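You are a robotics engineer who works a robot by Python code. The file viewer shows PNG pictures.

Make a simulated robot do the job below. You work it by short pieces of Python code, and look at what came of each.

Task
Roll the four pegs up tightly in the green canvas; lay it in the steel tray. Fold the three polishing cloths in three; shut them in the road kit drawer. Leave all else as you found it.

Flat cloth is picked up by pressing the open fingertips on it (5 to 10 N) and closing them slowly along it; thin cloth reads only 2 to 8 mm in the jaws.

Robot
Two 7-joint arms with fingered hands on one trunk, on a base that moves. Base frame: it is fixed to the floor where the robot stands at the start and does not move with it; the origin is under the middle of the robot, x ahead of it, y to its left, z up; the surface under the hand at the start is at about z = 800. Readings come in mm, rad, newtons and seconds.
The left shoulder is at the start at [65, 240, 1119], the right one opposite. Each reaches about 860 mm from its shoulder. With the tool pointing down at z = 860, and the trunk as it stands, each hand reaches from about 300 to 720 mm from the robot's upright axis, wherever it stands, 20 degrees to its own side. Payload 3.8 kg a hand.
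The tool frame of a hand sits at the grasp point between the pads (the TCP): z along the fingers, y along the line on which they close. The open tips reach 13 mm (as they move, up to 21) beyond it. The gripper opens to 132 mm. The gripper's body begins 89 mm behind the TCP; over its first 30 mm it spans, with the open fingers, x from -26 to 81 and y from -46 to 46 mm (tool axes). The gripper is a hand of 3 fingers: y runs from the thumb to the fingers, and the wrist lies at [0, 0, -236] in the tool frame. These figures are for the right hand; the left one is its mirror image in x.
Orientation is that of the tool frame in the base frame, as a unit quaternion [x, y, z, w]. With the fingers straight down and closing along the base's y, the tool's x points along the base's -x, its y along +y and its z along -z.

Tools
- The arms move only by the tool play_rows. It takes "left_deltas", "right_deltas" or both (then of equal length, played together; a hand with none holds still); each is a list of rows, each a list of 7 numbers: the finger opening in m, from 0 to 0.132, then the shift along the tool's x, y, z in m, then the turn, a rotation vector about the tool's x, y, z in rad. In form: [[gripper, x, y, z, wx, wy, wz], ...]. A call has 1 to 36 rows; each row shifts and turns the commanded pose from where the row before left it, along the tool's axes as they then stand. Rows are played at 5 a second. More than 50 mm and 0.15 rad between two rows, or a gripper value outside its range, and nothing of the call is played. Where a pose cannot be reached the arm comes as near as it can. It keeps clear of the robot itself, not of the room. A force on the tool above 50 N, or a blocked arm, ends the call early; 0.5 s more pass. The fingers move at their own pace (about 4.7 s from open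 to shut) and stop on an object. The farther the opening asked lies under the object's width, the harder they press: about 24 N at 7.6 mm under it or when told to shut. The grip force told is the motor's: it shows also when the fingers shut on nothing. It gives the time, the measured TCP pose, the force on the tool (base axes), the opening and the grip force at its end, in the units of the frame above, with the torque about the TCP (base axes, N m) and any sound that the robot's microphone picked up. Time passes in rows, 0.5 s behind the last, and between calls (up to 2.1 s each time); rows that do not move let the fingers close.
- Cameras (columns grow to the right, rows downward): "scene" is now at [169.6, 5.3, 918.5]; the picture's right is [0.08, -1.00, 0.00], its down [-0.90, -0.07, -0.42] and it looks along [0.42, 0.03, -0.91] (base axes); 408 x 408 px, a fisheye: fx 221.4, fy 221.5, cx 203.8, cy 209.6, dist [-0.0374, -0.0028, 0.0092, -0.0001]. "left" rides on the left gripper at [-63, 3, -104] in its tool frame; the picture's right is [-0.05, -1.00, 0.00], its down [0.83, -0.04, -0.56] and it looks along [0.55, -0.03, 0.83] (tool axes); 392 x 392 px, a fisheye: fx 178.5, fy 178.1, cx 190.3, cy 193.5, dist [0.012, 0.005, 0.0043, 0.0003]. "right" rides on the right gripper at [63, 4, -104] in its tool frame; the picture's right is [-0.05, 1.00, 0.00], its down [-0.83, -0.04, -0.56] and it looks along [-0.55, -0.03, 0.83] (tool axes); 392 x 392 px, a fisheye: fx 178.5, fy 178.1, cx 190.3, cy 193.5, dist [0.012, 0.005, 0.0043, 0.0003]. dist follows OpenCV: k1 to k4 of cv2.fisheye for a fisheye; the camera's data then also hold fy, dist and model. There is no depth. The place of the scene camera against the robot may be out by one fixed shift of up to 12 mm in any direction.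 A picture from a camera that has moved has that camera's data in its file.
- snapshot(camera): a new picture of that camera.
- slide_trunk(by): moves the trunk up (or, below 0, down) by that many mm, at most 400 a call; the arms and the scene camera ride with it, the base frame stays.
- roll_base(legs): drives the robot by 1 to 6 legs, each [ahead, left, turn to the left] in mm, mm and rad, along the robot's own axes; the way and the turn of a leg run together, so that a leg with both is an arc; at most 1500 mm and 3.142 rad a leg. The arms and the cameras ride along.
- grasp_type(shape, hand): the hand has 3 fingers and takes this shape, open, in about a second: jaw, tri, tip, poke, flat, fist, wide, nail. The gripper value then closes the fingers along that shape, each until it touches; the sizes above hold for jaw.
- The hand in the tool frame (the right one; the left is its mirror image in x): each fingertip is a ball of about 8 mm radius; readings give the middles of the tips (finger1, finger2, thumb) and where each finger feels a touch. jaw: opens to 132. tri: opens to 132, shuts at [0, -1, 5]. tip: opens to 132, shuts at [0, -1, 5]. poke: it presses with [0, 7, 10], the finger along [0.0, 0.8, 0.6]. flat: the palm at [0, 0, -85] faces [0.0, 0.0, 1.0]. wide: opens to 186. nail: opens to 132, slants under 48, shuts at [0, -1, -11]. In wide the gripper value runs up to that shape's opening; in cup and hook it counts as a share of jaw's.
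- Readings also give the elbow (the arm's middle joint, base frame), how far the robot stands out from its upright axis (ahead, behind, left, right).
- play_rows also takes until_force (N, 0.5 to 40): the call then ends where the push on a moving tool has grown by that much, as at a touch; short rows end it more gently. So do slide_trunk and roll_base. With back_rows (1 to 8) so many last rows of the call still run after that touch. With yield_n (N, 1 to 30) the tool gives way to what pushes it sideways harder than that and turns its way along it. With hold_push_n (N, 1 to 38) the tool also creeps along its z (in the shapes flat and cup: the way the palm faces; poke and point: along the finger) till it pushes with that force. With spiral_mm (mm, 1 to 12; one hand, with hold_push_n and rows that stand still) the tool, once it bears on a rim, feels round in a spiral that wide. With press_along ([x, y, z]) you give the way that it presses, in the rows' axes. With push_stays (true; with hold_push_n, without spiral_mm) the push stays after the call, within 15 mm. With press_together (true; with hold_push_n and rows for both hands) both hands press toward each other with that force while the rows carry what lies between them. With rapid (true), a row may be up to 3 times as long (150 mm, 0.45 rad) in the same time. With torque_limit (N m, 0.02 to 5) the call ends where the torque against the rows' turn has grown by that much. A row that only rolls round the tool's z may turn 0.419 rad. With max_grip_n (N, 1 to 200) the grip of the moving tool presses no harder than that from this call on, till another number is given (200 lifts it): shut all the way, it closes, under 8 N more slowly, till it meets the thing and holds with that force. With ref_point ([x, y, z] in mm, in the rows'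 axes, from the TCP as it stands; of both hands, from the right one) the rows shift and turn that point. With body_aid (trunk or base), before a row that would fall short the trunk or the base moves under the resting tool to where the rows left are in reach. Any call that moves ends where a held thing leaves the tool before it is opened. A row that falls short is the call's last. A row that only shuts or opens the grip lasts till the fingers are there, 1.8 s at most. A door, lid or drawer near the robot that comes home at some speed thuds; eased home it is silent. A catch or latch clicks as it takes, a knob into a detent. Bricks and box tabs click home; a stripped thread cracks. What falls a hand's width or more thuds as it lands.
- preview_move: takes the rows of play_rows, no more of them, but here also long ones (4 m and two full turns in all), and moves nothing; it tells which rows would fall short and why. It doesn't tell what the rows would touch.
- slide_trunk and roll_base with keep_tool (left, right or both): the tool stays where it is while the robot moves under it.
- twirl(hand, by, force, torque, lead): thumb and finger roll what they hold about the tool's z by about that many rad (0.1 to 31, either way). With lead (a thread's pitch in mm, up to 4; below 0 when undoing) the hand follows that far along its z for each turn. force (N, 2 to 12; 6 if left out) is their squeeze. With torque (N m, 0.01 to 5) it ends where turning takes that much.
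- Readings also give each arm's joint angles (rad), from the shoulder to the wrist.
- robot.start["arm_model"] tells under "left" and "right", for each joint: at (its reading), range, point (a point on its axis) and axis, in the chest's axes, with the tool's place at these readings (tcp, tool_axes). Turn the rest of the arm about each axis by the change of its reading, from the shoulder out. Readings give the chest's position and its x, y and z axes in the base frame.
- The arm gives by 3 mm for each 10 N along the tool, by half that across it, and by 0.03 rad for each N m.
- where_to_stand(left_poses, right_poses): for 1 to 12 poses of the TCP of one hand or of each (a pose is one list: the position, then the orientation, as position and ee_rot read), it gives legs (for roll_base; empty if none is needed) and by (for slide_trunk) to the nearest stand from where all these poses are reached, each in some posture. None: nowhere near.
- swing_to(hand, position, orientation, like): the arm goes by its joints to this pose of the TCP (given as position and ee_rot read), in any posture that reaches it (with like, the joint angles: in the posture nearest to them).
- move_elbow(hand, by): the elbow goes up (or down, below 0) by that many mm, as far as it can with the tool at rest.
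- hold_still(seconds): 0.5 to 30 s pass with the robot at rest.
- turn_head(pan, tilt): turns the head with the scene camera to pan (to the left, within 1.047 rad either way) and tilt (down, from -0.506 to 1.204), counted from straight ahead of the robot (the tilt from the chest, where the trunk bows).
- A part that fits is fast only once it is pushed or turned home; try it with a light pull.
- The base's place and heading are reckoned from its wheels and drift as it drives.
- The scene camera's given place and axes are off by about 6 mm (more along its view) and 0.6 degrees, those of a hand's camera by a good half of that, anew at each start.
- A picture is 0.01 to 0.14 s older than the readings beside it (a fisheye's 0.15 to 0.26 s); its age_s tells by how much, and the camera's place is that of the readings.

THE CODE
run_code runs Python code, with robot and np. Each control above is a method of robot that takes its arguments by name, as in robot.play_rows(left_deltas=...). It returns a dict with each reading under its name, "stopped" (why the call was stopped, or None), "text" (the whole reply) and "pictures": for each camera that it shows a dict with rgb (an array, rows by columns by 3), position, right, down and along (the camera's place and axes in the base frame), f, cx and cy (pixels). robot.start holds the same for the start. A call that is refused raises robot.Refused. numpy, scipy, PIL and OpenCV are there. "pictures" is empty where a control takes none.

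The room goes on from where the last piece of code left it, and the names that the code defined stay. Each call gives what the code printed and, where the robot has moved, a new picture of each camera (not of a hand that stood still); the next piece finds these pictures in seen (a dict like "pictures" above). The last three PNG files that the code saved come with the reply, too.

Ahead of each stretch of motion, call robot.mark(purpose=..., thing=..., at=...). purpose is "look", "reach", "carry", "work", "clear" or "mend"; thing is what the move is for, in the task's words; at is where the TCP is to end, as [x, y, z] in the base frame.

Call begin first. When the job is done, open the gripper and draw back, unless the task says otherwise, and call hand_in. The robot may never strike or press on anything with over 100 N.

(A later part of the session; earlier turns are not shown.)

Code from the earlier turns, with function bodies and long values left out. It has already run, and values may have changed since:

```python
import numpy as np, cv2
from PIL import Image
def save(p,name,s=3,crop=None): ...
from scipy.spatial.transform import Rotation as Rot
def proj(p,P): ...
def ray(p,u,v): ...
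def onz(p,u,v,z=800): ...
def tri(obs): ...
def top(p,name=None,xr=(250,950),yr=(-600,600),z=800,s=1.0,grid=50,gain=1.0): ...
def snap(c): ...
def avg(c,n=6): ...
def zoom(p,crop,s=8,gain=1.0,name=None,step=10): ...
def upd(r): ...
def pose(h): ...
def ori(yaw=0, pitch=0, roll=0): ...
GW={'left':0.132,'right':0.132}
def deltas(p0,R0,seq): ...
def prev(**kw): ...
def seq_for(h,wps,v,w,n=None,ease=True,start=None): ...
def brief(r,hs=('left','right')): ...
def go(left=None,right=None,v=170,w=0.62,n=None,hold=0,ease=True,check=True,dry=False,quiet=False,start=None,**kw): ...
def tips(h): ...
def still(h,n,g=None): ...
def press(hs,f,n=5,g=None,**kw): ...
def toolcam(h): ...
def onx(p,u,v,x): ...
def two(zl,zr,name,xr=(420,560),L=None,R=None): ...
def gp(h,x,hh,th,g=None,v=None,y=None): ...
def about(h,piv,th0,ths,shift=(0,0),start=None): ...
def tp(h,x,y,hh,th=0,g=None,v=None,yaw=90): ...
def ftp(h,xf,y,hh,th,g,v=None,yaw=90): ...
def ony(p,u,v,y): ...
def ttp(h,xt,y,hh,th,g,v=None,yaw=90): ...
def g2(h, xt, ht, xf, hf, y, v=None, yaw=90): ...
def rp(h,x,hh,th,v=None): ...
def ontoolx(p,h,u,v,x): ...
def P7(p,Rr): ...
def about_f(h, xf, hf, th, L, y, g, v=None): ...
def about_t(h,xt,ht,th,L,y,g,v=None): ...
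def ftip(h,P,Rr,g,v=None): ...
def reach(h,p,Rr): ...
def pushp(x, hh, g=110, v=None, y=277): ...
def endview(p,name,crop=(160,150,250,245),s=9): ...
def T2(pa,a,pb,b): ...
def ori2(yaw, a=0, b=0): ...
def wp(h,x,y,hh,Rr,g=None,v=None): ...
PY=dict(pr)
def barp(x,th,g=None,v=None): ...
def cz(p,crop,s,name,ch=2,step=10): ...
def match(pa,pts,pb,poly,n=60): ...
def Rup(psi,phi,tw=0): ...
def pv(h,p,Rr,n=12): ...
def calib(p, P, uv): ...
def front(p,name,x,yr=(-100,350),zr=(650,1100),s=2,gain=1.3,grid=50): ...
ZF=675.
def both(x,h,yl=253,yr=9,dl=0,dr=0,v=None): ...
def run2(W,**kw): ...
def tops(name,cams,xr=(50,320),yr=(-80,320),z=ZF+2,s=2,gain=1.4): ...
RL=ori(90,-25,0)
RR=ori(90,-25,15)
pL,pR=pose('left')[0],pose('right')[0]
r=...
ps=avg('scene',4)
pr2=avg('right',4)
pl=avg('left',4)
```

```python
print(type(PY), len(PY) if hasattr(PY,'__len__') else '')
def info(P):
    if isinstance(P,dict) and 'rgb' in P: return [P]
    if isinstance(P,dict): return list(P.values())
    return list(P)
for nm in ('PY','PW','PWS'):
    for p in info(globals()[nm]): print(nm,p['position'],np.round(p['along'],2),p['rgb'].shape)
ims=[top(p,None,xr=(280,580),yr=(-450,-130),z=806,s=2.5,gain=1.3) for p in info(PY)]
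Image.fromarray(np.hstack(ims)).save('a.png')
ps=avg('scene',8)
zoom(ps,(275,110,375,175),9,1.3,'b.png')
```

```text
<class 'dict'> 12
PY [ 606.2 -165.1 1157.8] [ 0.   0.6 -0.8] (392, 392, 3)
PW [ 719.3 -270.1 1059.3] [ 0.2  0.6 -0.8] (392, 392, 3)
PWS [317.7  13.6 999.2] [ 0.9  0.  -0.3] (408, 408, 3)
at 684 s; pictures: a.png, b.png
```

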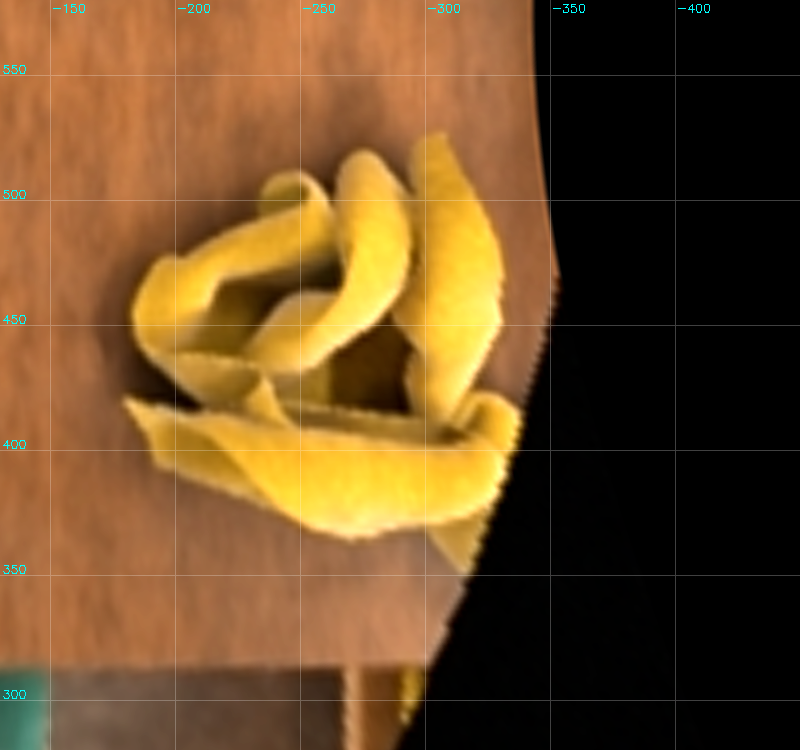

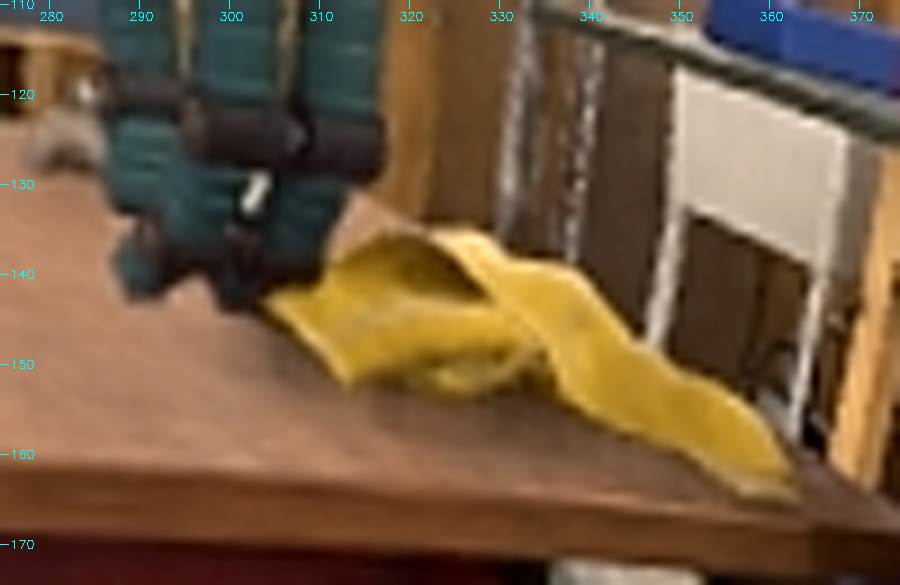

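```python
q=proj(PY,np.array([421,-180,806.]))[0]; print(q)
print('tip',T2(PY,tuple(q),ps,(304,142)))
q2=proj(PY,np.array([394,-193,806.]))[0]; print('foot',T2(PY,tuple(q2),ps,(313,152)))
pr2=avg('right',8)
zoom(PY,(int(q[0])-70,max(0,int(q[1])-75),int(q[0])+30,int(q[1])+20),9,1.2,'a.png')
zoom(pr2,(20,15,90,85),10,1.4,'b.png')
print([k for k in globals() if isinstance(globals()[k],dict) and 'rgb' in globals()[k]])
```

```text
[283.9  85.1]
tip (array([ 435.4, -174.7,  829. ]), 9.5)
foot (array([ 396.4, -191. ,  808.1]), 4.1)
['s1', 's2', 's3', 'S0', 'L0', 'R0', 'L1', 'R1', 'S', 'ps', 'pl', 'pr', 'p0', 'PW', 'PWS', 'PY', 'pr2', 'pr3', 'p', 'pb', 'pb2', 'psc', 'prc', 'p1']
at 684 s; pictures: a.png, b.png
```

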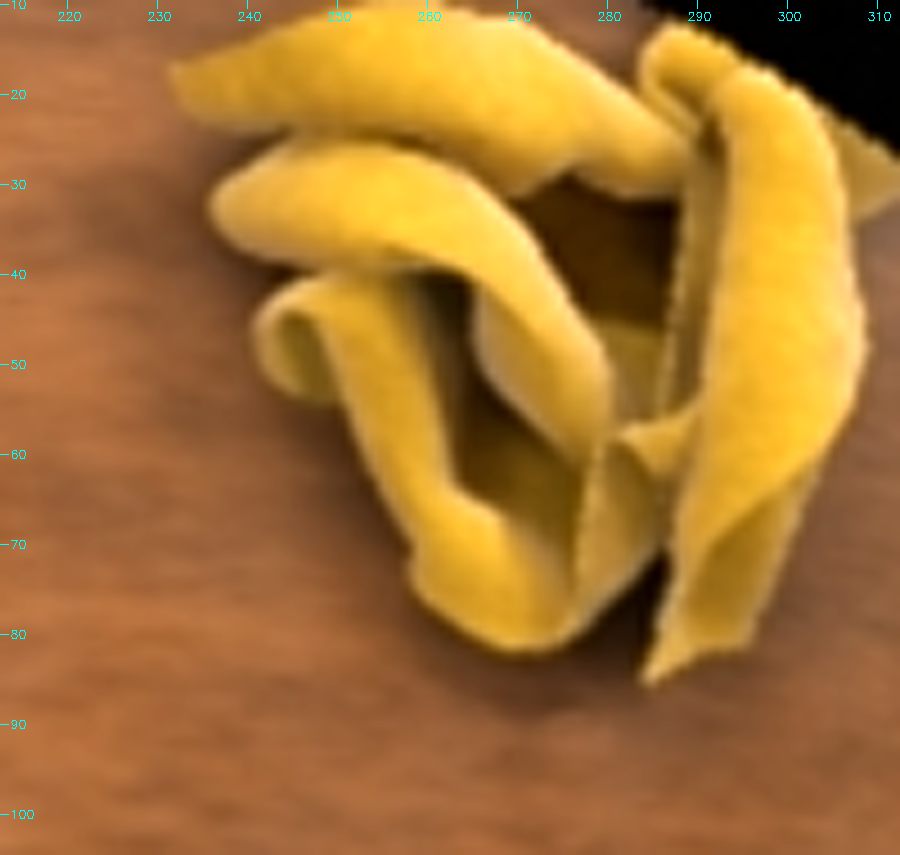

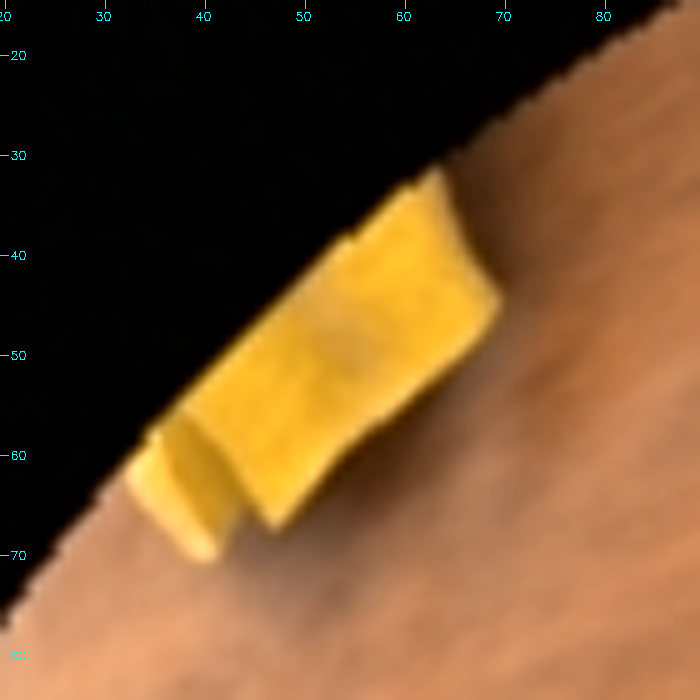

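```python
robot.mark(purpose='reach',thing='raised corner of the yellow polishing cloth',at=[420,-190,960])
r=go(right=[((190,-70,965),ori(90,0,0),30)],v=170,quiet=True); print(r['right_elbow'])
r=upd(robot.roll_base(legs=[[235,-120,0]])); brief(r); print(r['robot x, y, heading'],r['right_elbow'])
r=upd(robot.turn_head(pan=-0.25,tilt=0.2))
ps=avg('scene',6); pr2=avg('right',8); pl=avg('left',4); save(pr2,'r.png',2)
top(pr2,'a.png',xr=(280,580),yr=(-450,-130),z=812,s=3,gain=1.2); save(ps,'s.png',2)
```

```text
[-61.0, -214.2, 1127.8]
left p [428.9  98.4 898.1] z [0.26, 0.0, -0.97] y [-0.97, -0.0, -0.26] F [0.0, -1.0, -0.1] w 22.4 g 0.1 q [2.07, 0.71, -1.71, 1.32, -1.49, 1.15, 1.04]
right p [ 428.5 -186.   964.2] z [-0.0, -0.0, -1.0] y [-1.0, -0.0, 0.0] F [-0.1, -0.3, 0.0] w 29.1 g 0.0 q [1.71, 0.85, -0.89, 1.12, 1.39, -1.84, -2.52]
t 687.6 stopped None ['stops so far: 2']
[-195.6, 24.2, 0.02] [176.9, -331.2, 1128.0]
at 689 s; pictures: scene, right, left, r.png, a.png, s.png
```

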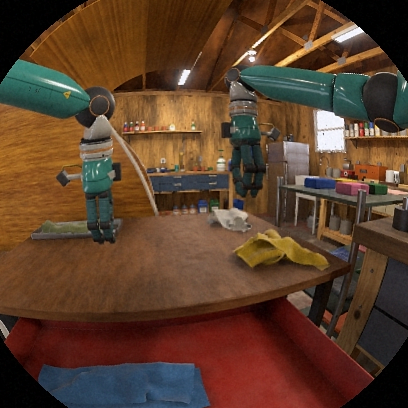

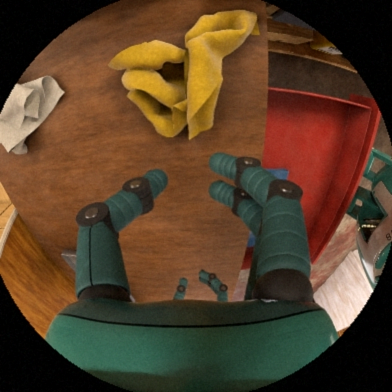

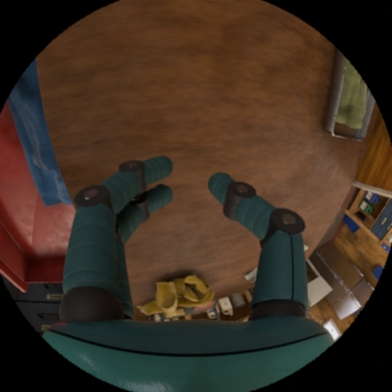

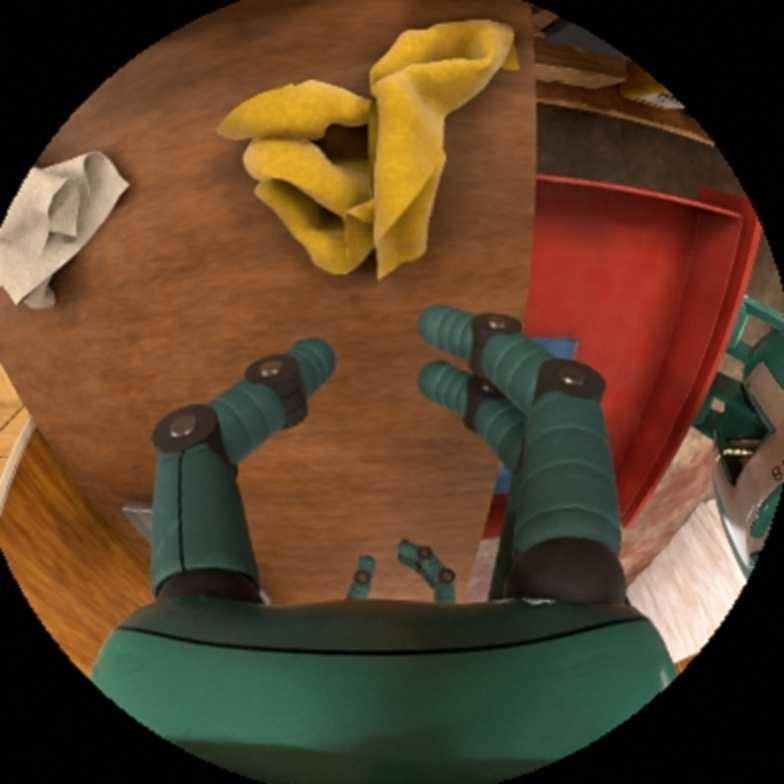

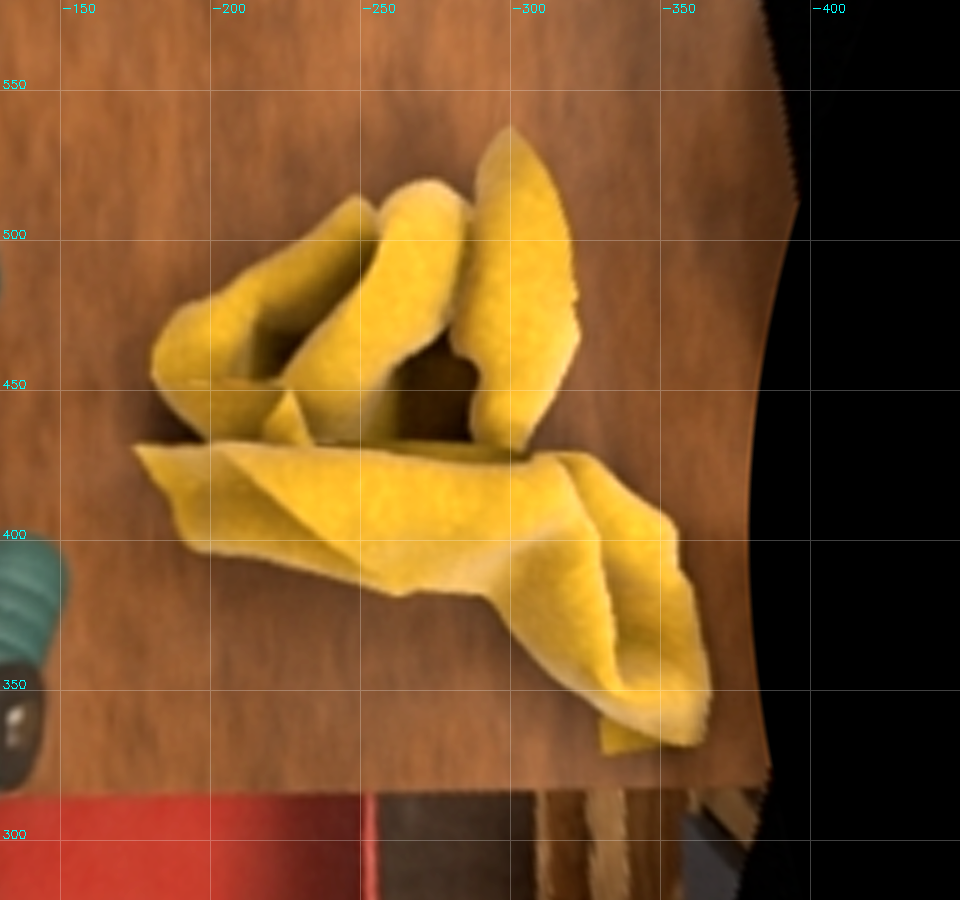

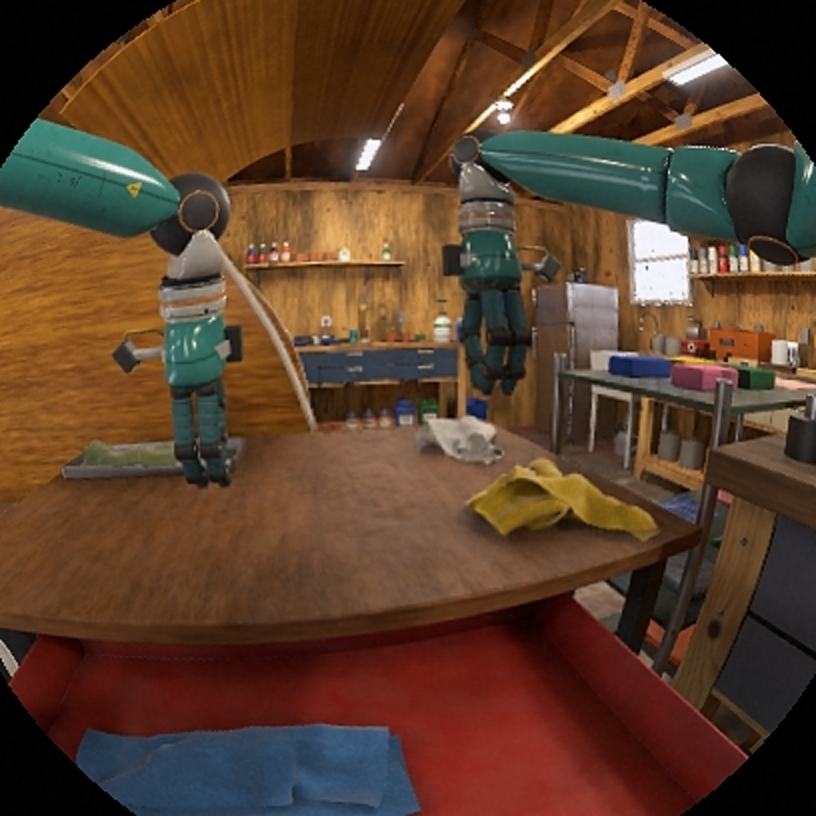

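```python
ps=avg('scene',10); pr2=avg('right',10); PY2=pr2; PYS=ps
zoom(ps,(225,220,340,280),8,1.5,'a.png'); zoom(pr2,(140,70,240,150),10,1.2,'b.png')
print(tips('right'), np.round(proj(ps,tips('right'))[0],1))
zoom(ps,(220,160,280,205),12,1.8,'c.png',5)
```

```text
[[ 405.1 -198.8  959.5]
 [ 404.9 -174.2  960.1]
 [ 452.5 -186.   960.9]] [[256.8 193.1]
 [245.6 193.1]
 [241.8 189.8]]
at 689 s; pictures: a.png, b.png, c.png
```

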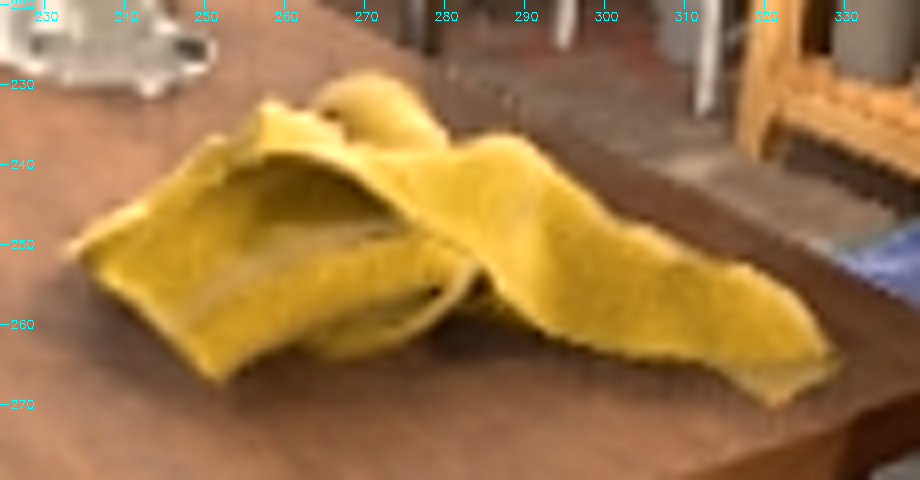

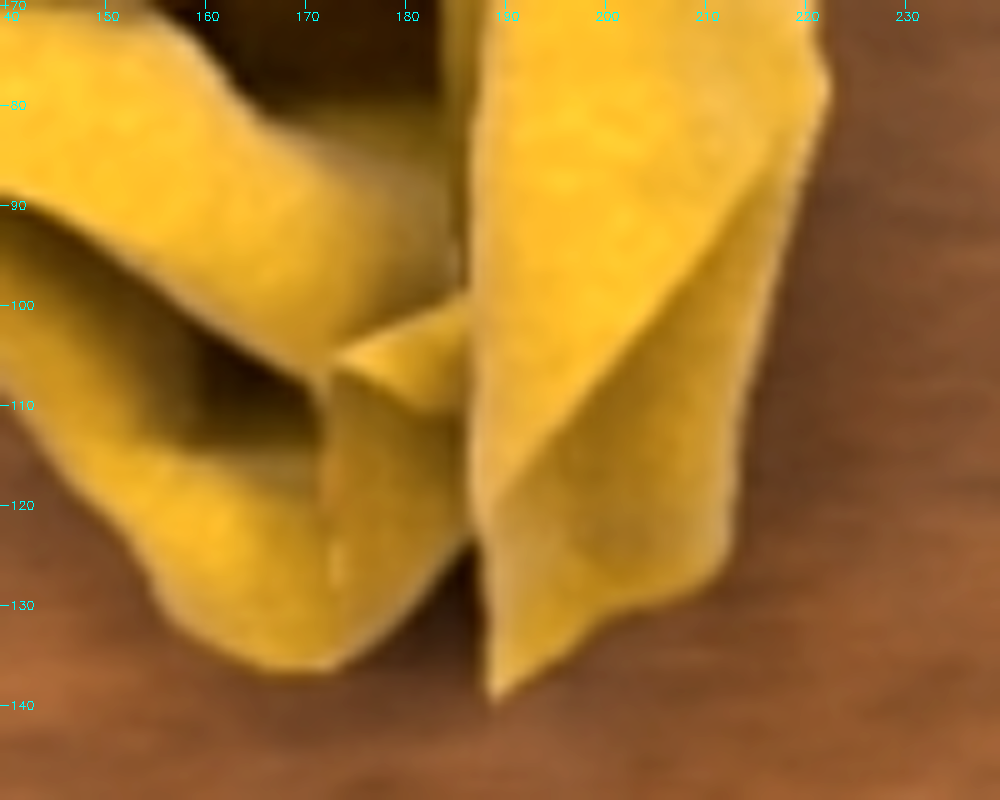

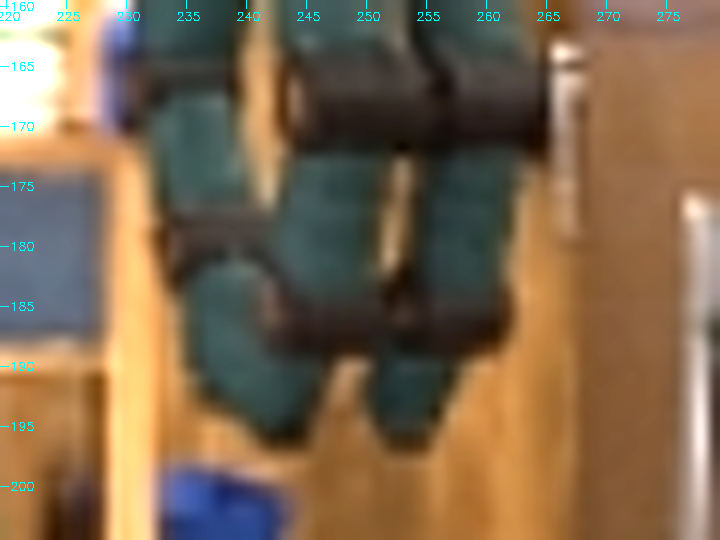

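```python
tp_=tips('right')
d=calib(ps,tp_,[(253.2,193),(242.5,193),(238.5,189.8)]); print(d)
psc=dict(ps); psc['position']=ps['position']+d
DR=np.array([-1.8,1.4,-4.0])
def fixr(p):
    q=dict(p); q['position']=p['position']+pose('right')[1].apply(DR); return q
prc=fixr(pr2); print(np.round(proj(prc,tp_)[0],1))
print('tip',T2(prc,(189,139.5),psc,(233,251)))
print('foot',T2(prc,(212,126),psc,(252,267)))
match(prc,[(200,131),(188,130),(188,120),(198,109),(210,93),(214,105),(221,78)],psc,[(252,267),(243,257),(233,251),(243,246),(250,242),(258,238),(268,241),(278,248),(286,253)])
print('small corner',T2(prc,(173,105),psc,(258,232)))
print('flat corner',T2(prc,(252,34),psc,(321,270)), onz(prc,259,34,803),onz(prc,250,34,803))
```

```text
[-3.1 -6.   0.1]
[[221.4 160.5]
 [220.6 190.9]
 [155.3 180.6]]
tip (array([ 430.9, -172.7,  828.1]), 7.0)
foot (array([ 392. , -194. ,  806.2]), 9.9)
(200, 131) [246. 244.] (array([ 414.5, -192.9,  849.4]), 0.2)
(188, 130) [240. 255.] (array([ 430.2, -187.3,  817. ]), 0.1)
(188, 120) [250. 242.] (array([ 428.8, -207.6,  847.5]), 0.1)
(198, 109) [259. 238.] (array([ 416.4, -222.4,  859.2]), 0.1)
(210, 93) [269. 242.] (array([ 401.5, -241. ,  854.1]), 0.1)
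(214, 105) [264. 240.] (array([ 398. , -226.9,  860.9]), 0.1)
(221, 78) [279. 249.] (array([ 386.2, -259.8,  840.9]), 0.1)
small corner (array([ 443.1, -231.3,  865.1]), 4.5)
flat corner (array([ 328.2, -338.7,  798. ]), 10.4) [ 322.7 -334.   803. ] [ 336.3 -332.2  803. ]
at 689 s; pictures: none, as the robot has not moved
```

```python
RY=ori(90,0,-25); zY=RY.apply([0,0,1]); GY=np.array([416,-193,825.])
robot.mark(purpose='reach',thing='raised corner of the yellow polishing cloth',at=[float(v) for v in GY-4.5*zY])
r=go(right=[(GY-zY*60,RY,30)],v=140,hold=1); print(r['right_elbow'])
pr2=avg('right',8); prc2=fixr(pr2); ps=avg('scene',6)
zoom(pr2,(120,80,270,230),6,1.2,'b.png'); zoom(ps,(200,200,315,280),8,1.5,'a.png')
```

```text
right p [ 415.4 -167.9  879. ] z [0.0, -0.42, -0.91] y [-1.0, -0.0, 0.0] F [0.0, 0.2, 0.0] w 29.1 g 0.1 q [1.73, 0.65, -1.21, 1.1, 1.17, -1.87, -2.35]
t 690.4 stopped None ["right joints allow a turn about the tool's z of: [5.411, -0.698]", 'stops so far: 2']
[193.9, -267.9, 1102.8]
at 690 s; pictures: scene, right, b.png, a.png
```

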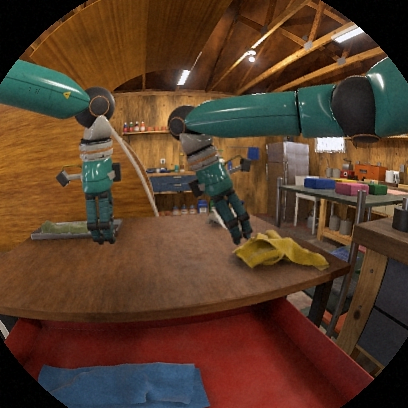

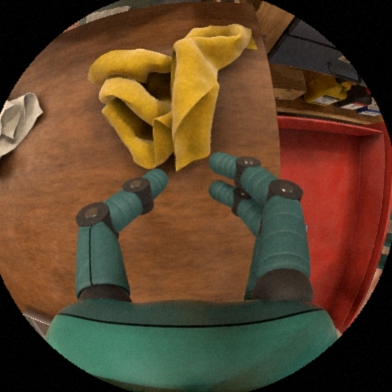

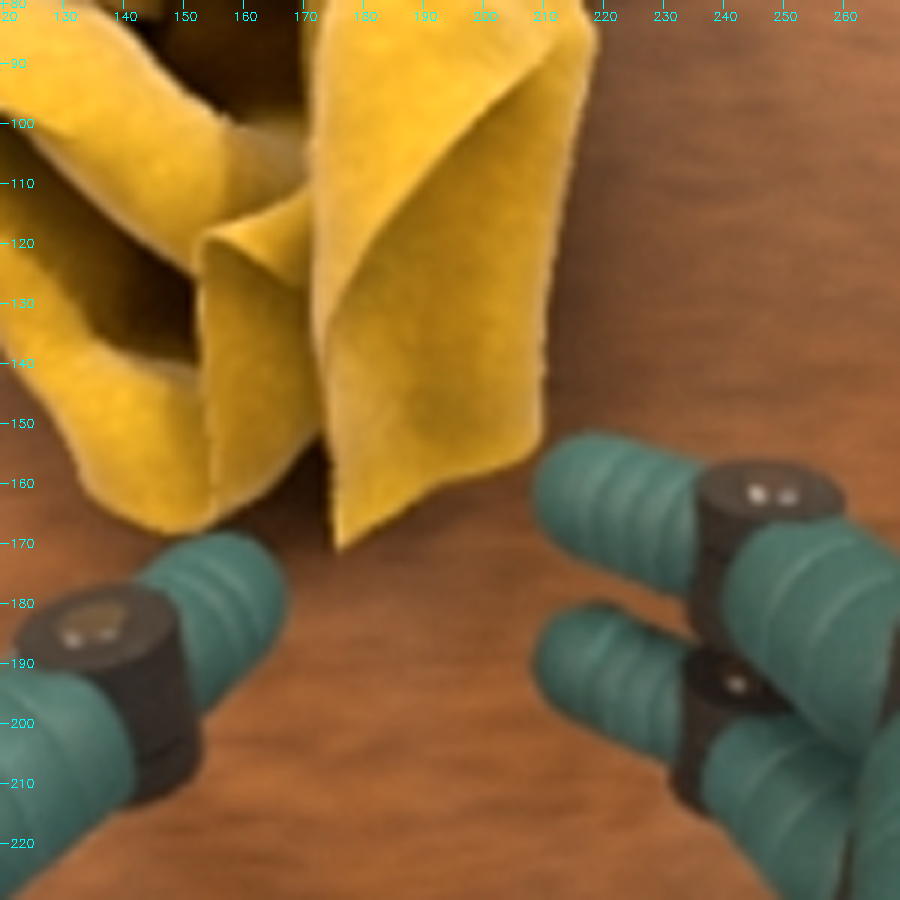

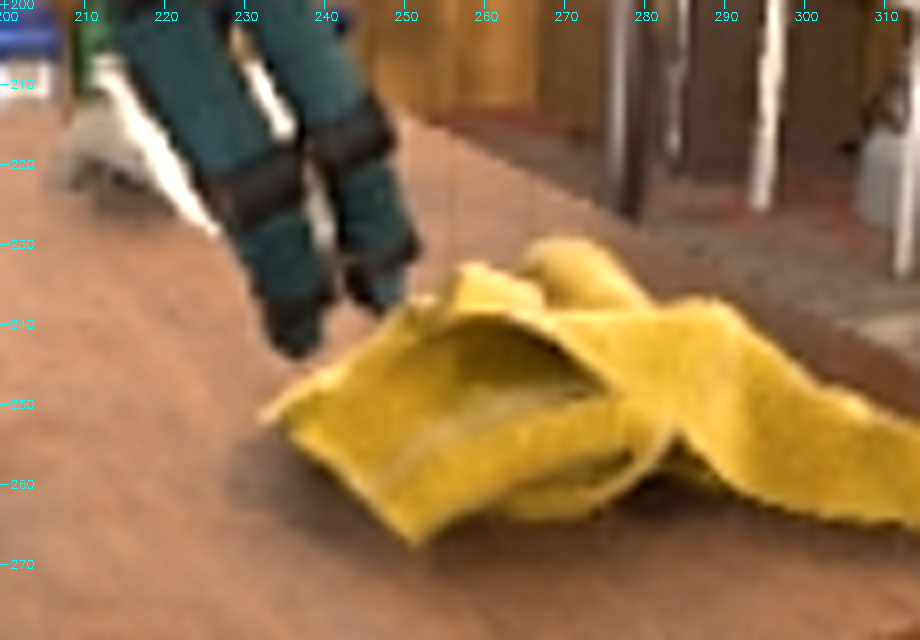

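```python
tp_=tips('right'); print(tp_,np.round(proj(ps,tp_)[0],1))
print('tip',T2(prc,(189,139.5),prc2,(176,171)), T2(psc,(233,251),prc2,(176,171)))
print('foot',T2(prc,(212,126),prc2,(209,154)),T2(psc,(252,267),prc2,(209,154)))
print('U',T2(prc,(188,120),prc2,(174,133)),T2(psc,(250,242),prc2,(174,133)))
print('next fold',T2(prc,(172,136),prc2,(155,167)),T2(prc,(186,123),prc2,(172,152)),T2(prc,(173,105),prc2,(153,119)))
```

```text
[[ 392.1 -181.6  879.2]
 [ 391.9 -159.1  869.4]
 [ 439.5 -169.5  875.3]] [[249.9 234.5]
 [239.3 240.3]
 [235.7 230.2]]
tip (array([ 429.6, -174.5,  823.1]), 0.3) (array([ 430.2, -171.9,  829.4]), 5.8)
foot (array([ 395. , -190.8,  811.3]), 0.0) (array([ 392.6, -195.1,  804.4]), 8.5)
U (array([ 428. , -207.9,  848.6]), 1.5) (array([ 427.5, -207.8,  848.1]), 0.8)
next fold (array([ 453.4, -179.5,  815.3]), 1.6) (array([ 433.8, -195.5,  806.5]), 2.0) (array([ 447.7, -226.5,  835.1]), 1.3)
at 690 s; pictures: none, as the robot has not moved
```

```python
GY=np.array([416,-193,824.]); P=GY-4.5*zY
r=go(right=[(P,RY,30)],v=80,hold=1,quiet=True)
p1=snap('right'); zoom(p1,(120,100,270,250),5,1.3,'a.png')
r=go(right=[(P,RY,0)],n=2,hold=6,max_grip_n=22); GW['right']=0
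p2=avg('right',3); zoom(p2,(120,100,270,250),5,1.3,'b.png')
```

```text
right p [ 416.1 -190.5  828.2] z [0.0, -0.42, -0.91] y [-1.0, -0.0, 0.0] F [0.3, 0.0, 0.3] w 0.0 g 21.5 q [1.64, 0.66, -1.23, 1.1, 1.13, -1.78, -2.37]
t 694.5 stopped None ['left_mean force: [-0.03, -1.05, 0.24]', 'right_mean force: [0.17, 0.15, 0.3]', "right joints allow a turn about the tool's z of: [5.585, -0.698]", 'stops so far: 2']
at 695 s; pictures: scene, right, a.png, b.png
```

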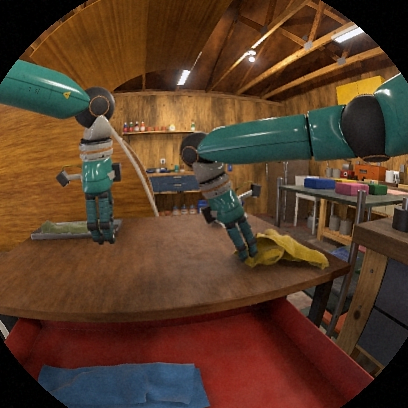

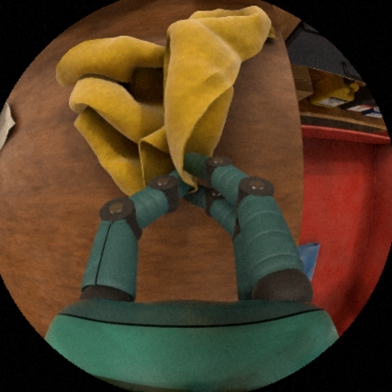

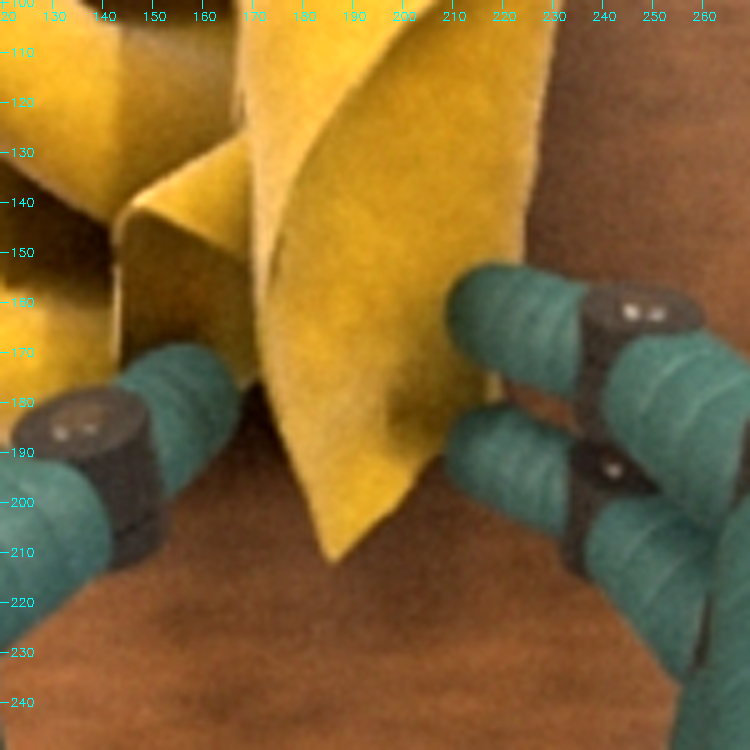

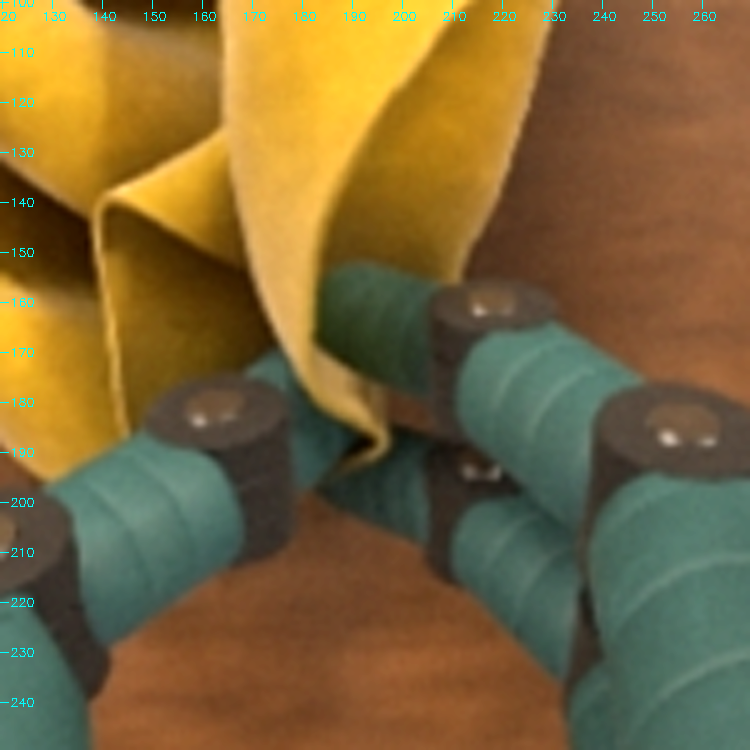

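```python
W=[((412,-190,930),ori(85,0,-15),None),((385,-150,1080),ori(10,-5,0),None),((355,-90,1205),ori(-90,-10,0),None)]
go(right=W,v=150,w=0.7,dry=True)
robot.mark(purpose='carry',thing='yellow polishing cloth',at=[355,-90,1205])
r=go(right=W,v=150,w=0.7,hold=4); print(r['right_elbow'])
r=upd(robot.turn_head(pan=-0.1,tilt=0.0))
ps=avg('scene',3); save(ps,'s.png',2); pr2=avg('right',3); save(pr2,'r.png',2)
```

```text
PREVIEW n=28: every row is in reach
right p [ 354.5  -89.4 1204.8] z [0.17, 0.0, -0.98] y [0.98, -0.01, 0.17] F [-0.2, -0.1, -0.4] w 0.0 g 22.1 q [2.41, 0.92, -1.37, 1.24, 1.89, -1.83, 0.91]
t 701.3 stopped None ['left_mean force: [-0.06, -0.86, 0.18]', 'right_mean force: [-0.25, -0.11, -0.4]', "right joints allow a turn about the tool's z of: [2.094, -3.84]", 'stops so far: 2']
[133.8, -296.9, 1318.1]
at 704 s; pictures: scene, right, s.png, r.png
```

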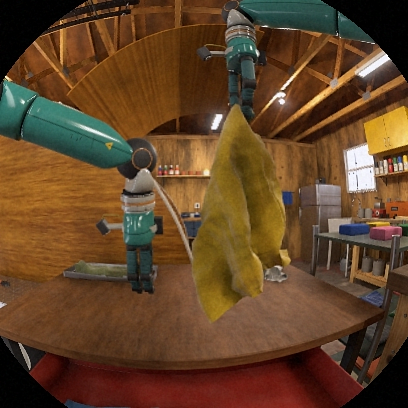

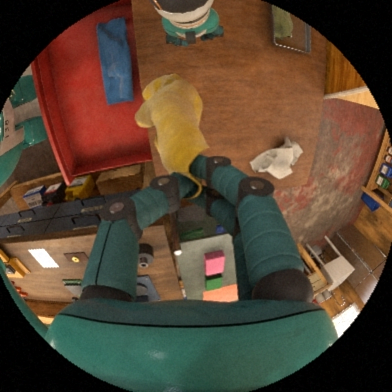

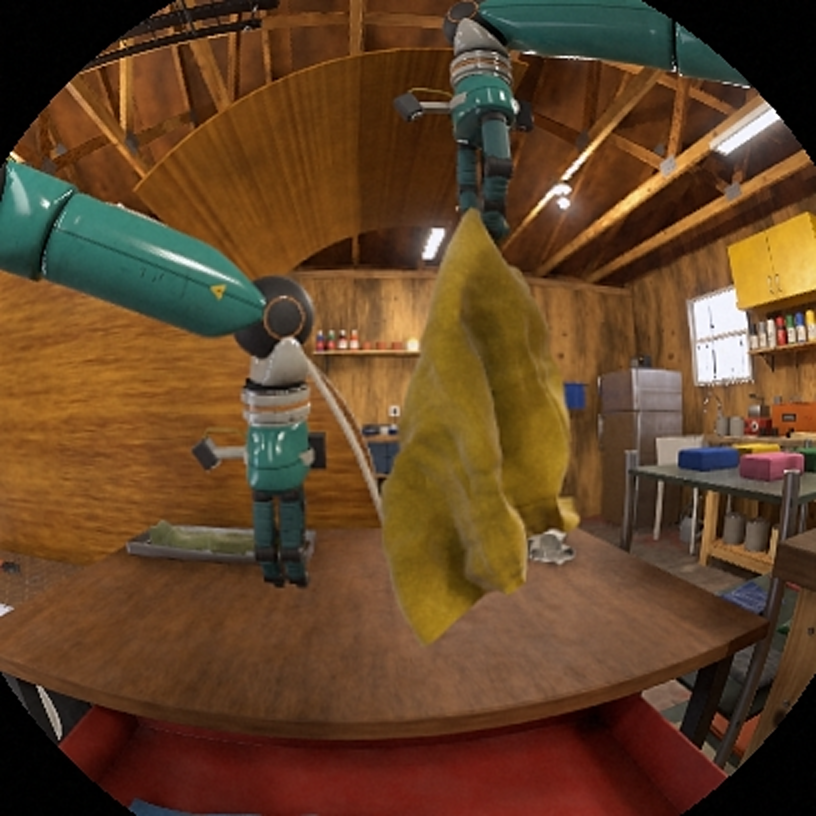

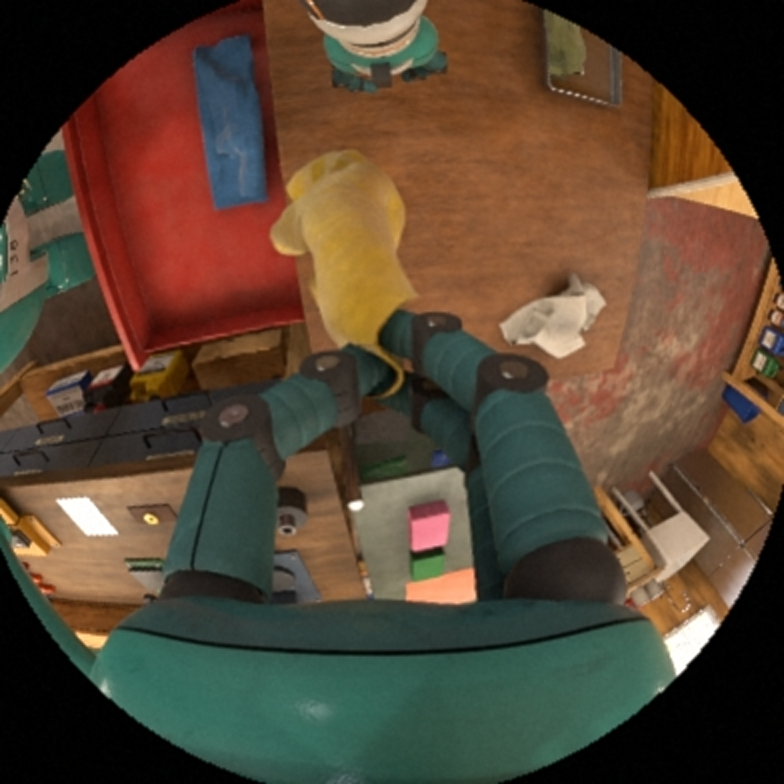

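```python
ps=avg('scene',6); pl=avg('left',6); pr2=avg('right',6)
cz(ps,(175,90,305,330),4,'a.png'); cz(pl,(110,220,260,340),6,'b.png'); cz(pr2,(125,65,225,210),6,'c.png')
```

```text
at 705 s; pictures: a.png, b.png, c.png
```

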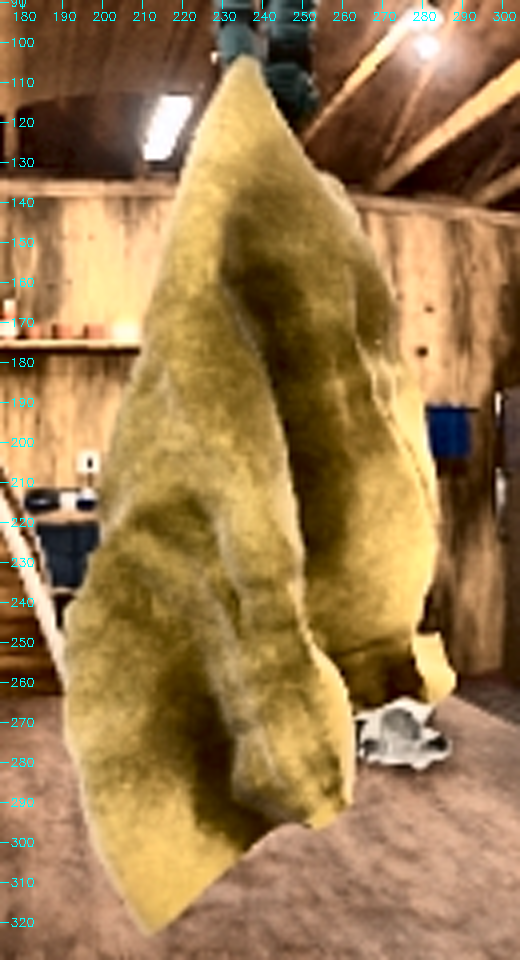

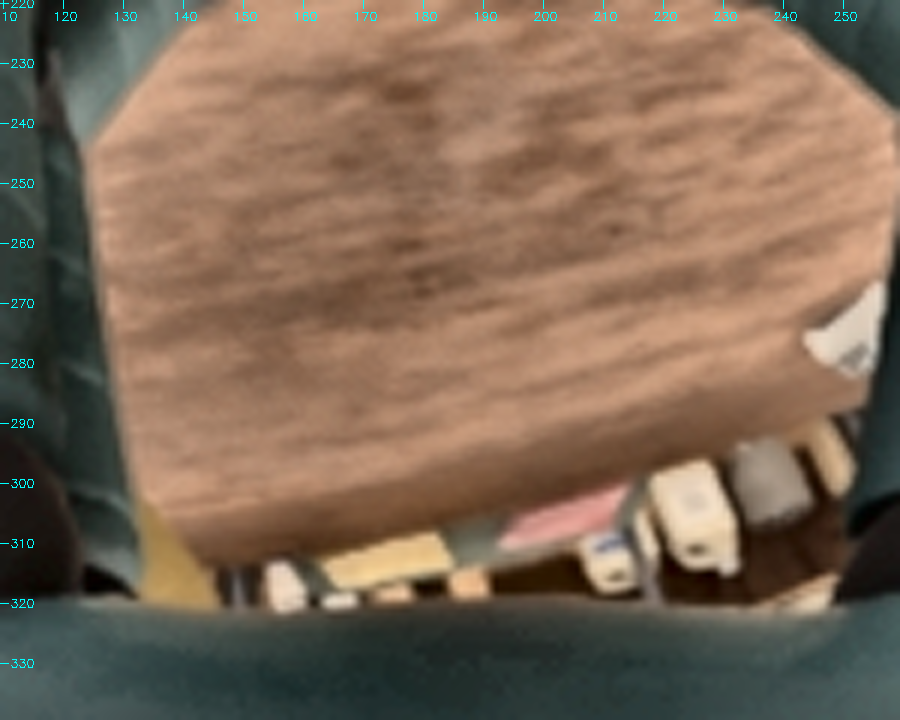

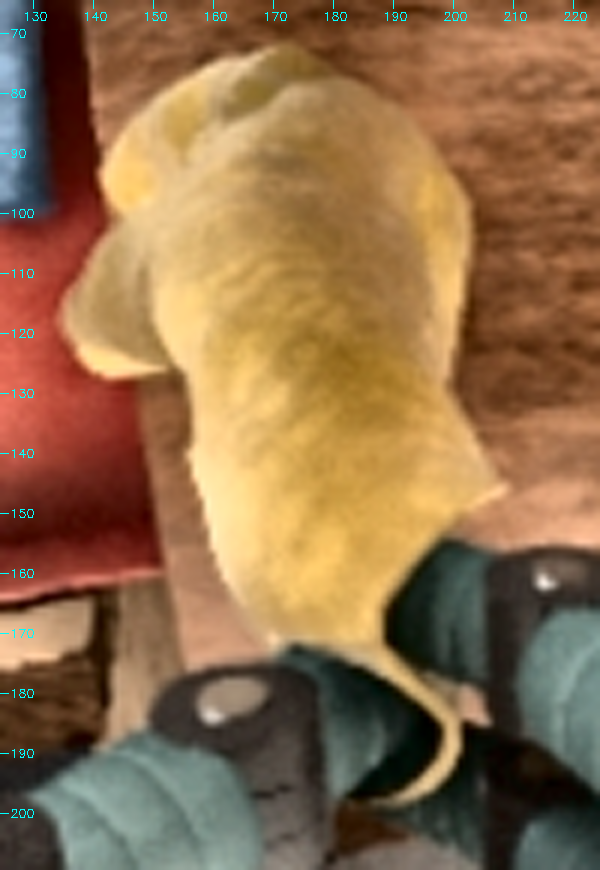

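```python
robot.mark(purpose='carry',thing='yellow polishing cloth',at=[120,-70,1205])
r=upd(robot.roll_base(legs=[[-235,25,0]])); brief(r); print(r['robot x, y, heading'],r['right_elbow'],r['left_elbow'])
RU=Rup(-28,28)
WR=[((135,-68,1215),ori(-10,-10,0),None),((145,-70,1222),ori(70,-10,0),None)]
WL=[((110,120,930),Rup(-15,-35),None),((55,55,945),RU,50)]
go(left=WL,right=WR,v=130,w=0.7,dry=True)
```

```text
left p [199.4 118.2 898.3] z [0.26, 0.0, -0.97] y [-0.97, -0.0, -0.26] F [-0.2, -0.9, 0.0] w 22.4 g 0.1 q [2.07, 0.71, -1.71, 1.32, -1.49, 1.15, 1.04]
right p [ 125.1  -70.1 1204.5] z [0.17, 0.0, -0.98] y [0.98, -0.01, 0.17] F [-0.2, -0.1, 0.0] w 0.0 g 22.2 q [2.41, 0.92, -1.37, 1.24, 1.89, -1.83, 0.91]
t 707.1 stopped None ['stops so far: 2']
[-423.2, 41.8, 0.022] [-96.1, -276.9, 1318.1] [-49.9, 338.9, 1200.0]
PREVIEW n=22: left hand would fall short: row 11, 12, 13, 14, 15, 16, 17, 18, 19, 20, 21 (row 11: joint 5 at its end (1 is at the shoulder); short by 7.0 mm and 0.087 rad; another posture of the arm reaches the last pose; with body_aid the robot looks for a place from which the rows are in reach)
at 707 s; pictures: scene, right, left
```

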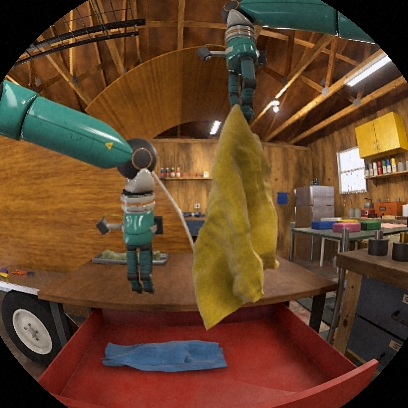

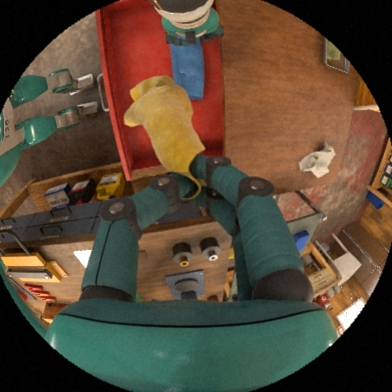

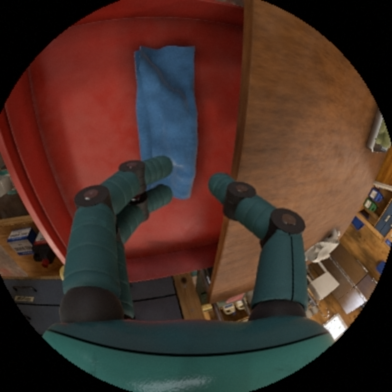

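```python
def ok(left=None,right=None,v=130,w=0.7,start=None):
    W={h:x for h,x in (('left',left),('right',right)) if x}
    n=min(36,max(seq_for(h,x,v,w) for h,x in W.items()))
    rows={h+'_deltas':deltas(*pose(h),seq_for(h,x,v,w,n)) for h,x in W.items()}
    t=robot.preview_move(**rows)['text']
    return 'OK' if 'every row is in reach' in t else ' | '.join(l for l in t.split('\n') if 'fingertips at' not in l)[:200]
for mid in [ori(90,-10,-60),ori(90,-30,-60),ori(90,0,-80),ori(60,-40,-40),ori(120,-40,-40),ori(30,-50,-20),ori(0,-60,0)]:
    print(np.round(mid.apply([0,0,1]),2), ok(left=[((120,110,940),mid,None),((55,55,945),RU,50)]))
print(ok(left=[((55,55,945),RU*Rot.from_euler('z',170,degrees=True),50)]))
```

```text
[ 0.1 -0.9 -0.5] OK
[ 0.2 -0.9 -0.4] OK
[ 0.  -1.  -0.2] OK
[ 0.5 -0.6 -0.6] OK
[ 0.5 -0.6 -0.6] OK
[ 0.7 -0.3 -0.6] OK
[ 0.9  0.  -0.5] left hand would fall short: row 16, 17, 18, 19, 20, 21, 22, 23, 24, 25, 26, 27 (row 16: joint 5 at its end (1 is at the shoulder); short by 3.0 mm and 0.052 rad; another posture of the arm reaches the
OK
at 711 s; pictures: scene
```

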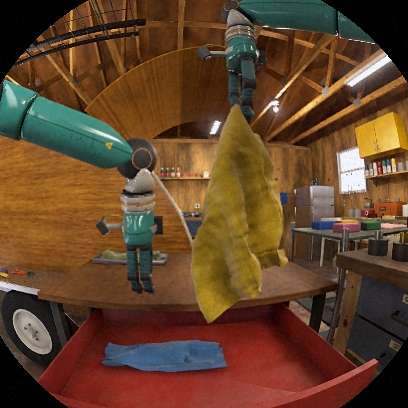

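```python
WL=[((125,125,935),ori(80,-40,-42),None),((50,60,945),RU,50)]
print(ok(left=WL,right=WR))
robot.mark(purpose='reach',thing='second corner of the yellow polishing cloth',at=[100,0,960])
r=go(left=WL,right=WR,v=130,w=0.65,hold=6); print(r['left_elbow'],r['right_elbow'])
ps=avg('scene',3); pl=avg('left',3); save(ps,'s.png',2); save(pl,'l.png',2)
```

```text
OK
left p [ 49.6  59.7 945.4] z [0.78, -0.41, 0.47] y [0.41, -0.22, -0.88] F [1.8, -3.2, -0.6] w 49.0 g 0.0 q [0.28, 0.16, -0.49, 1.94, -2.71, -0.28, -0.37]
right p [ 144.6  -70.  1222.4] z [0.17, 0.0, -0.98] y [-0.93, 0.34, -0.16] F [0.0, -0.2, -0.3] w 0.0 g 22.1 q [2.44, 0.85, -1.38, 1.06, 1.87, -1.87, -1.99]
t 719.2 stopped None ['left_mean force: [1.7, -3.29, -0.56]', 'right_mean force: [-0.14, -0.18, -0.33]', "left joints allow a turn about the tool's z of: [2.618, -4.014]", "right joints allow a turn about the tool's z of: [5.236, -1.047]", 'stops so far: 2']
[-383.0, 319.9, 796.0] [-92.9, -254.1, 1324.0]
at 720 s; pictures: scene, right, left, s.png, l.png
```

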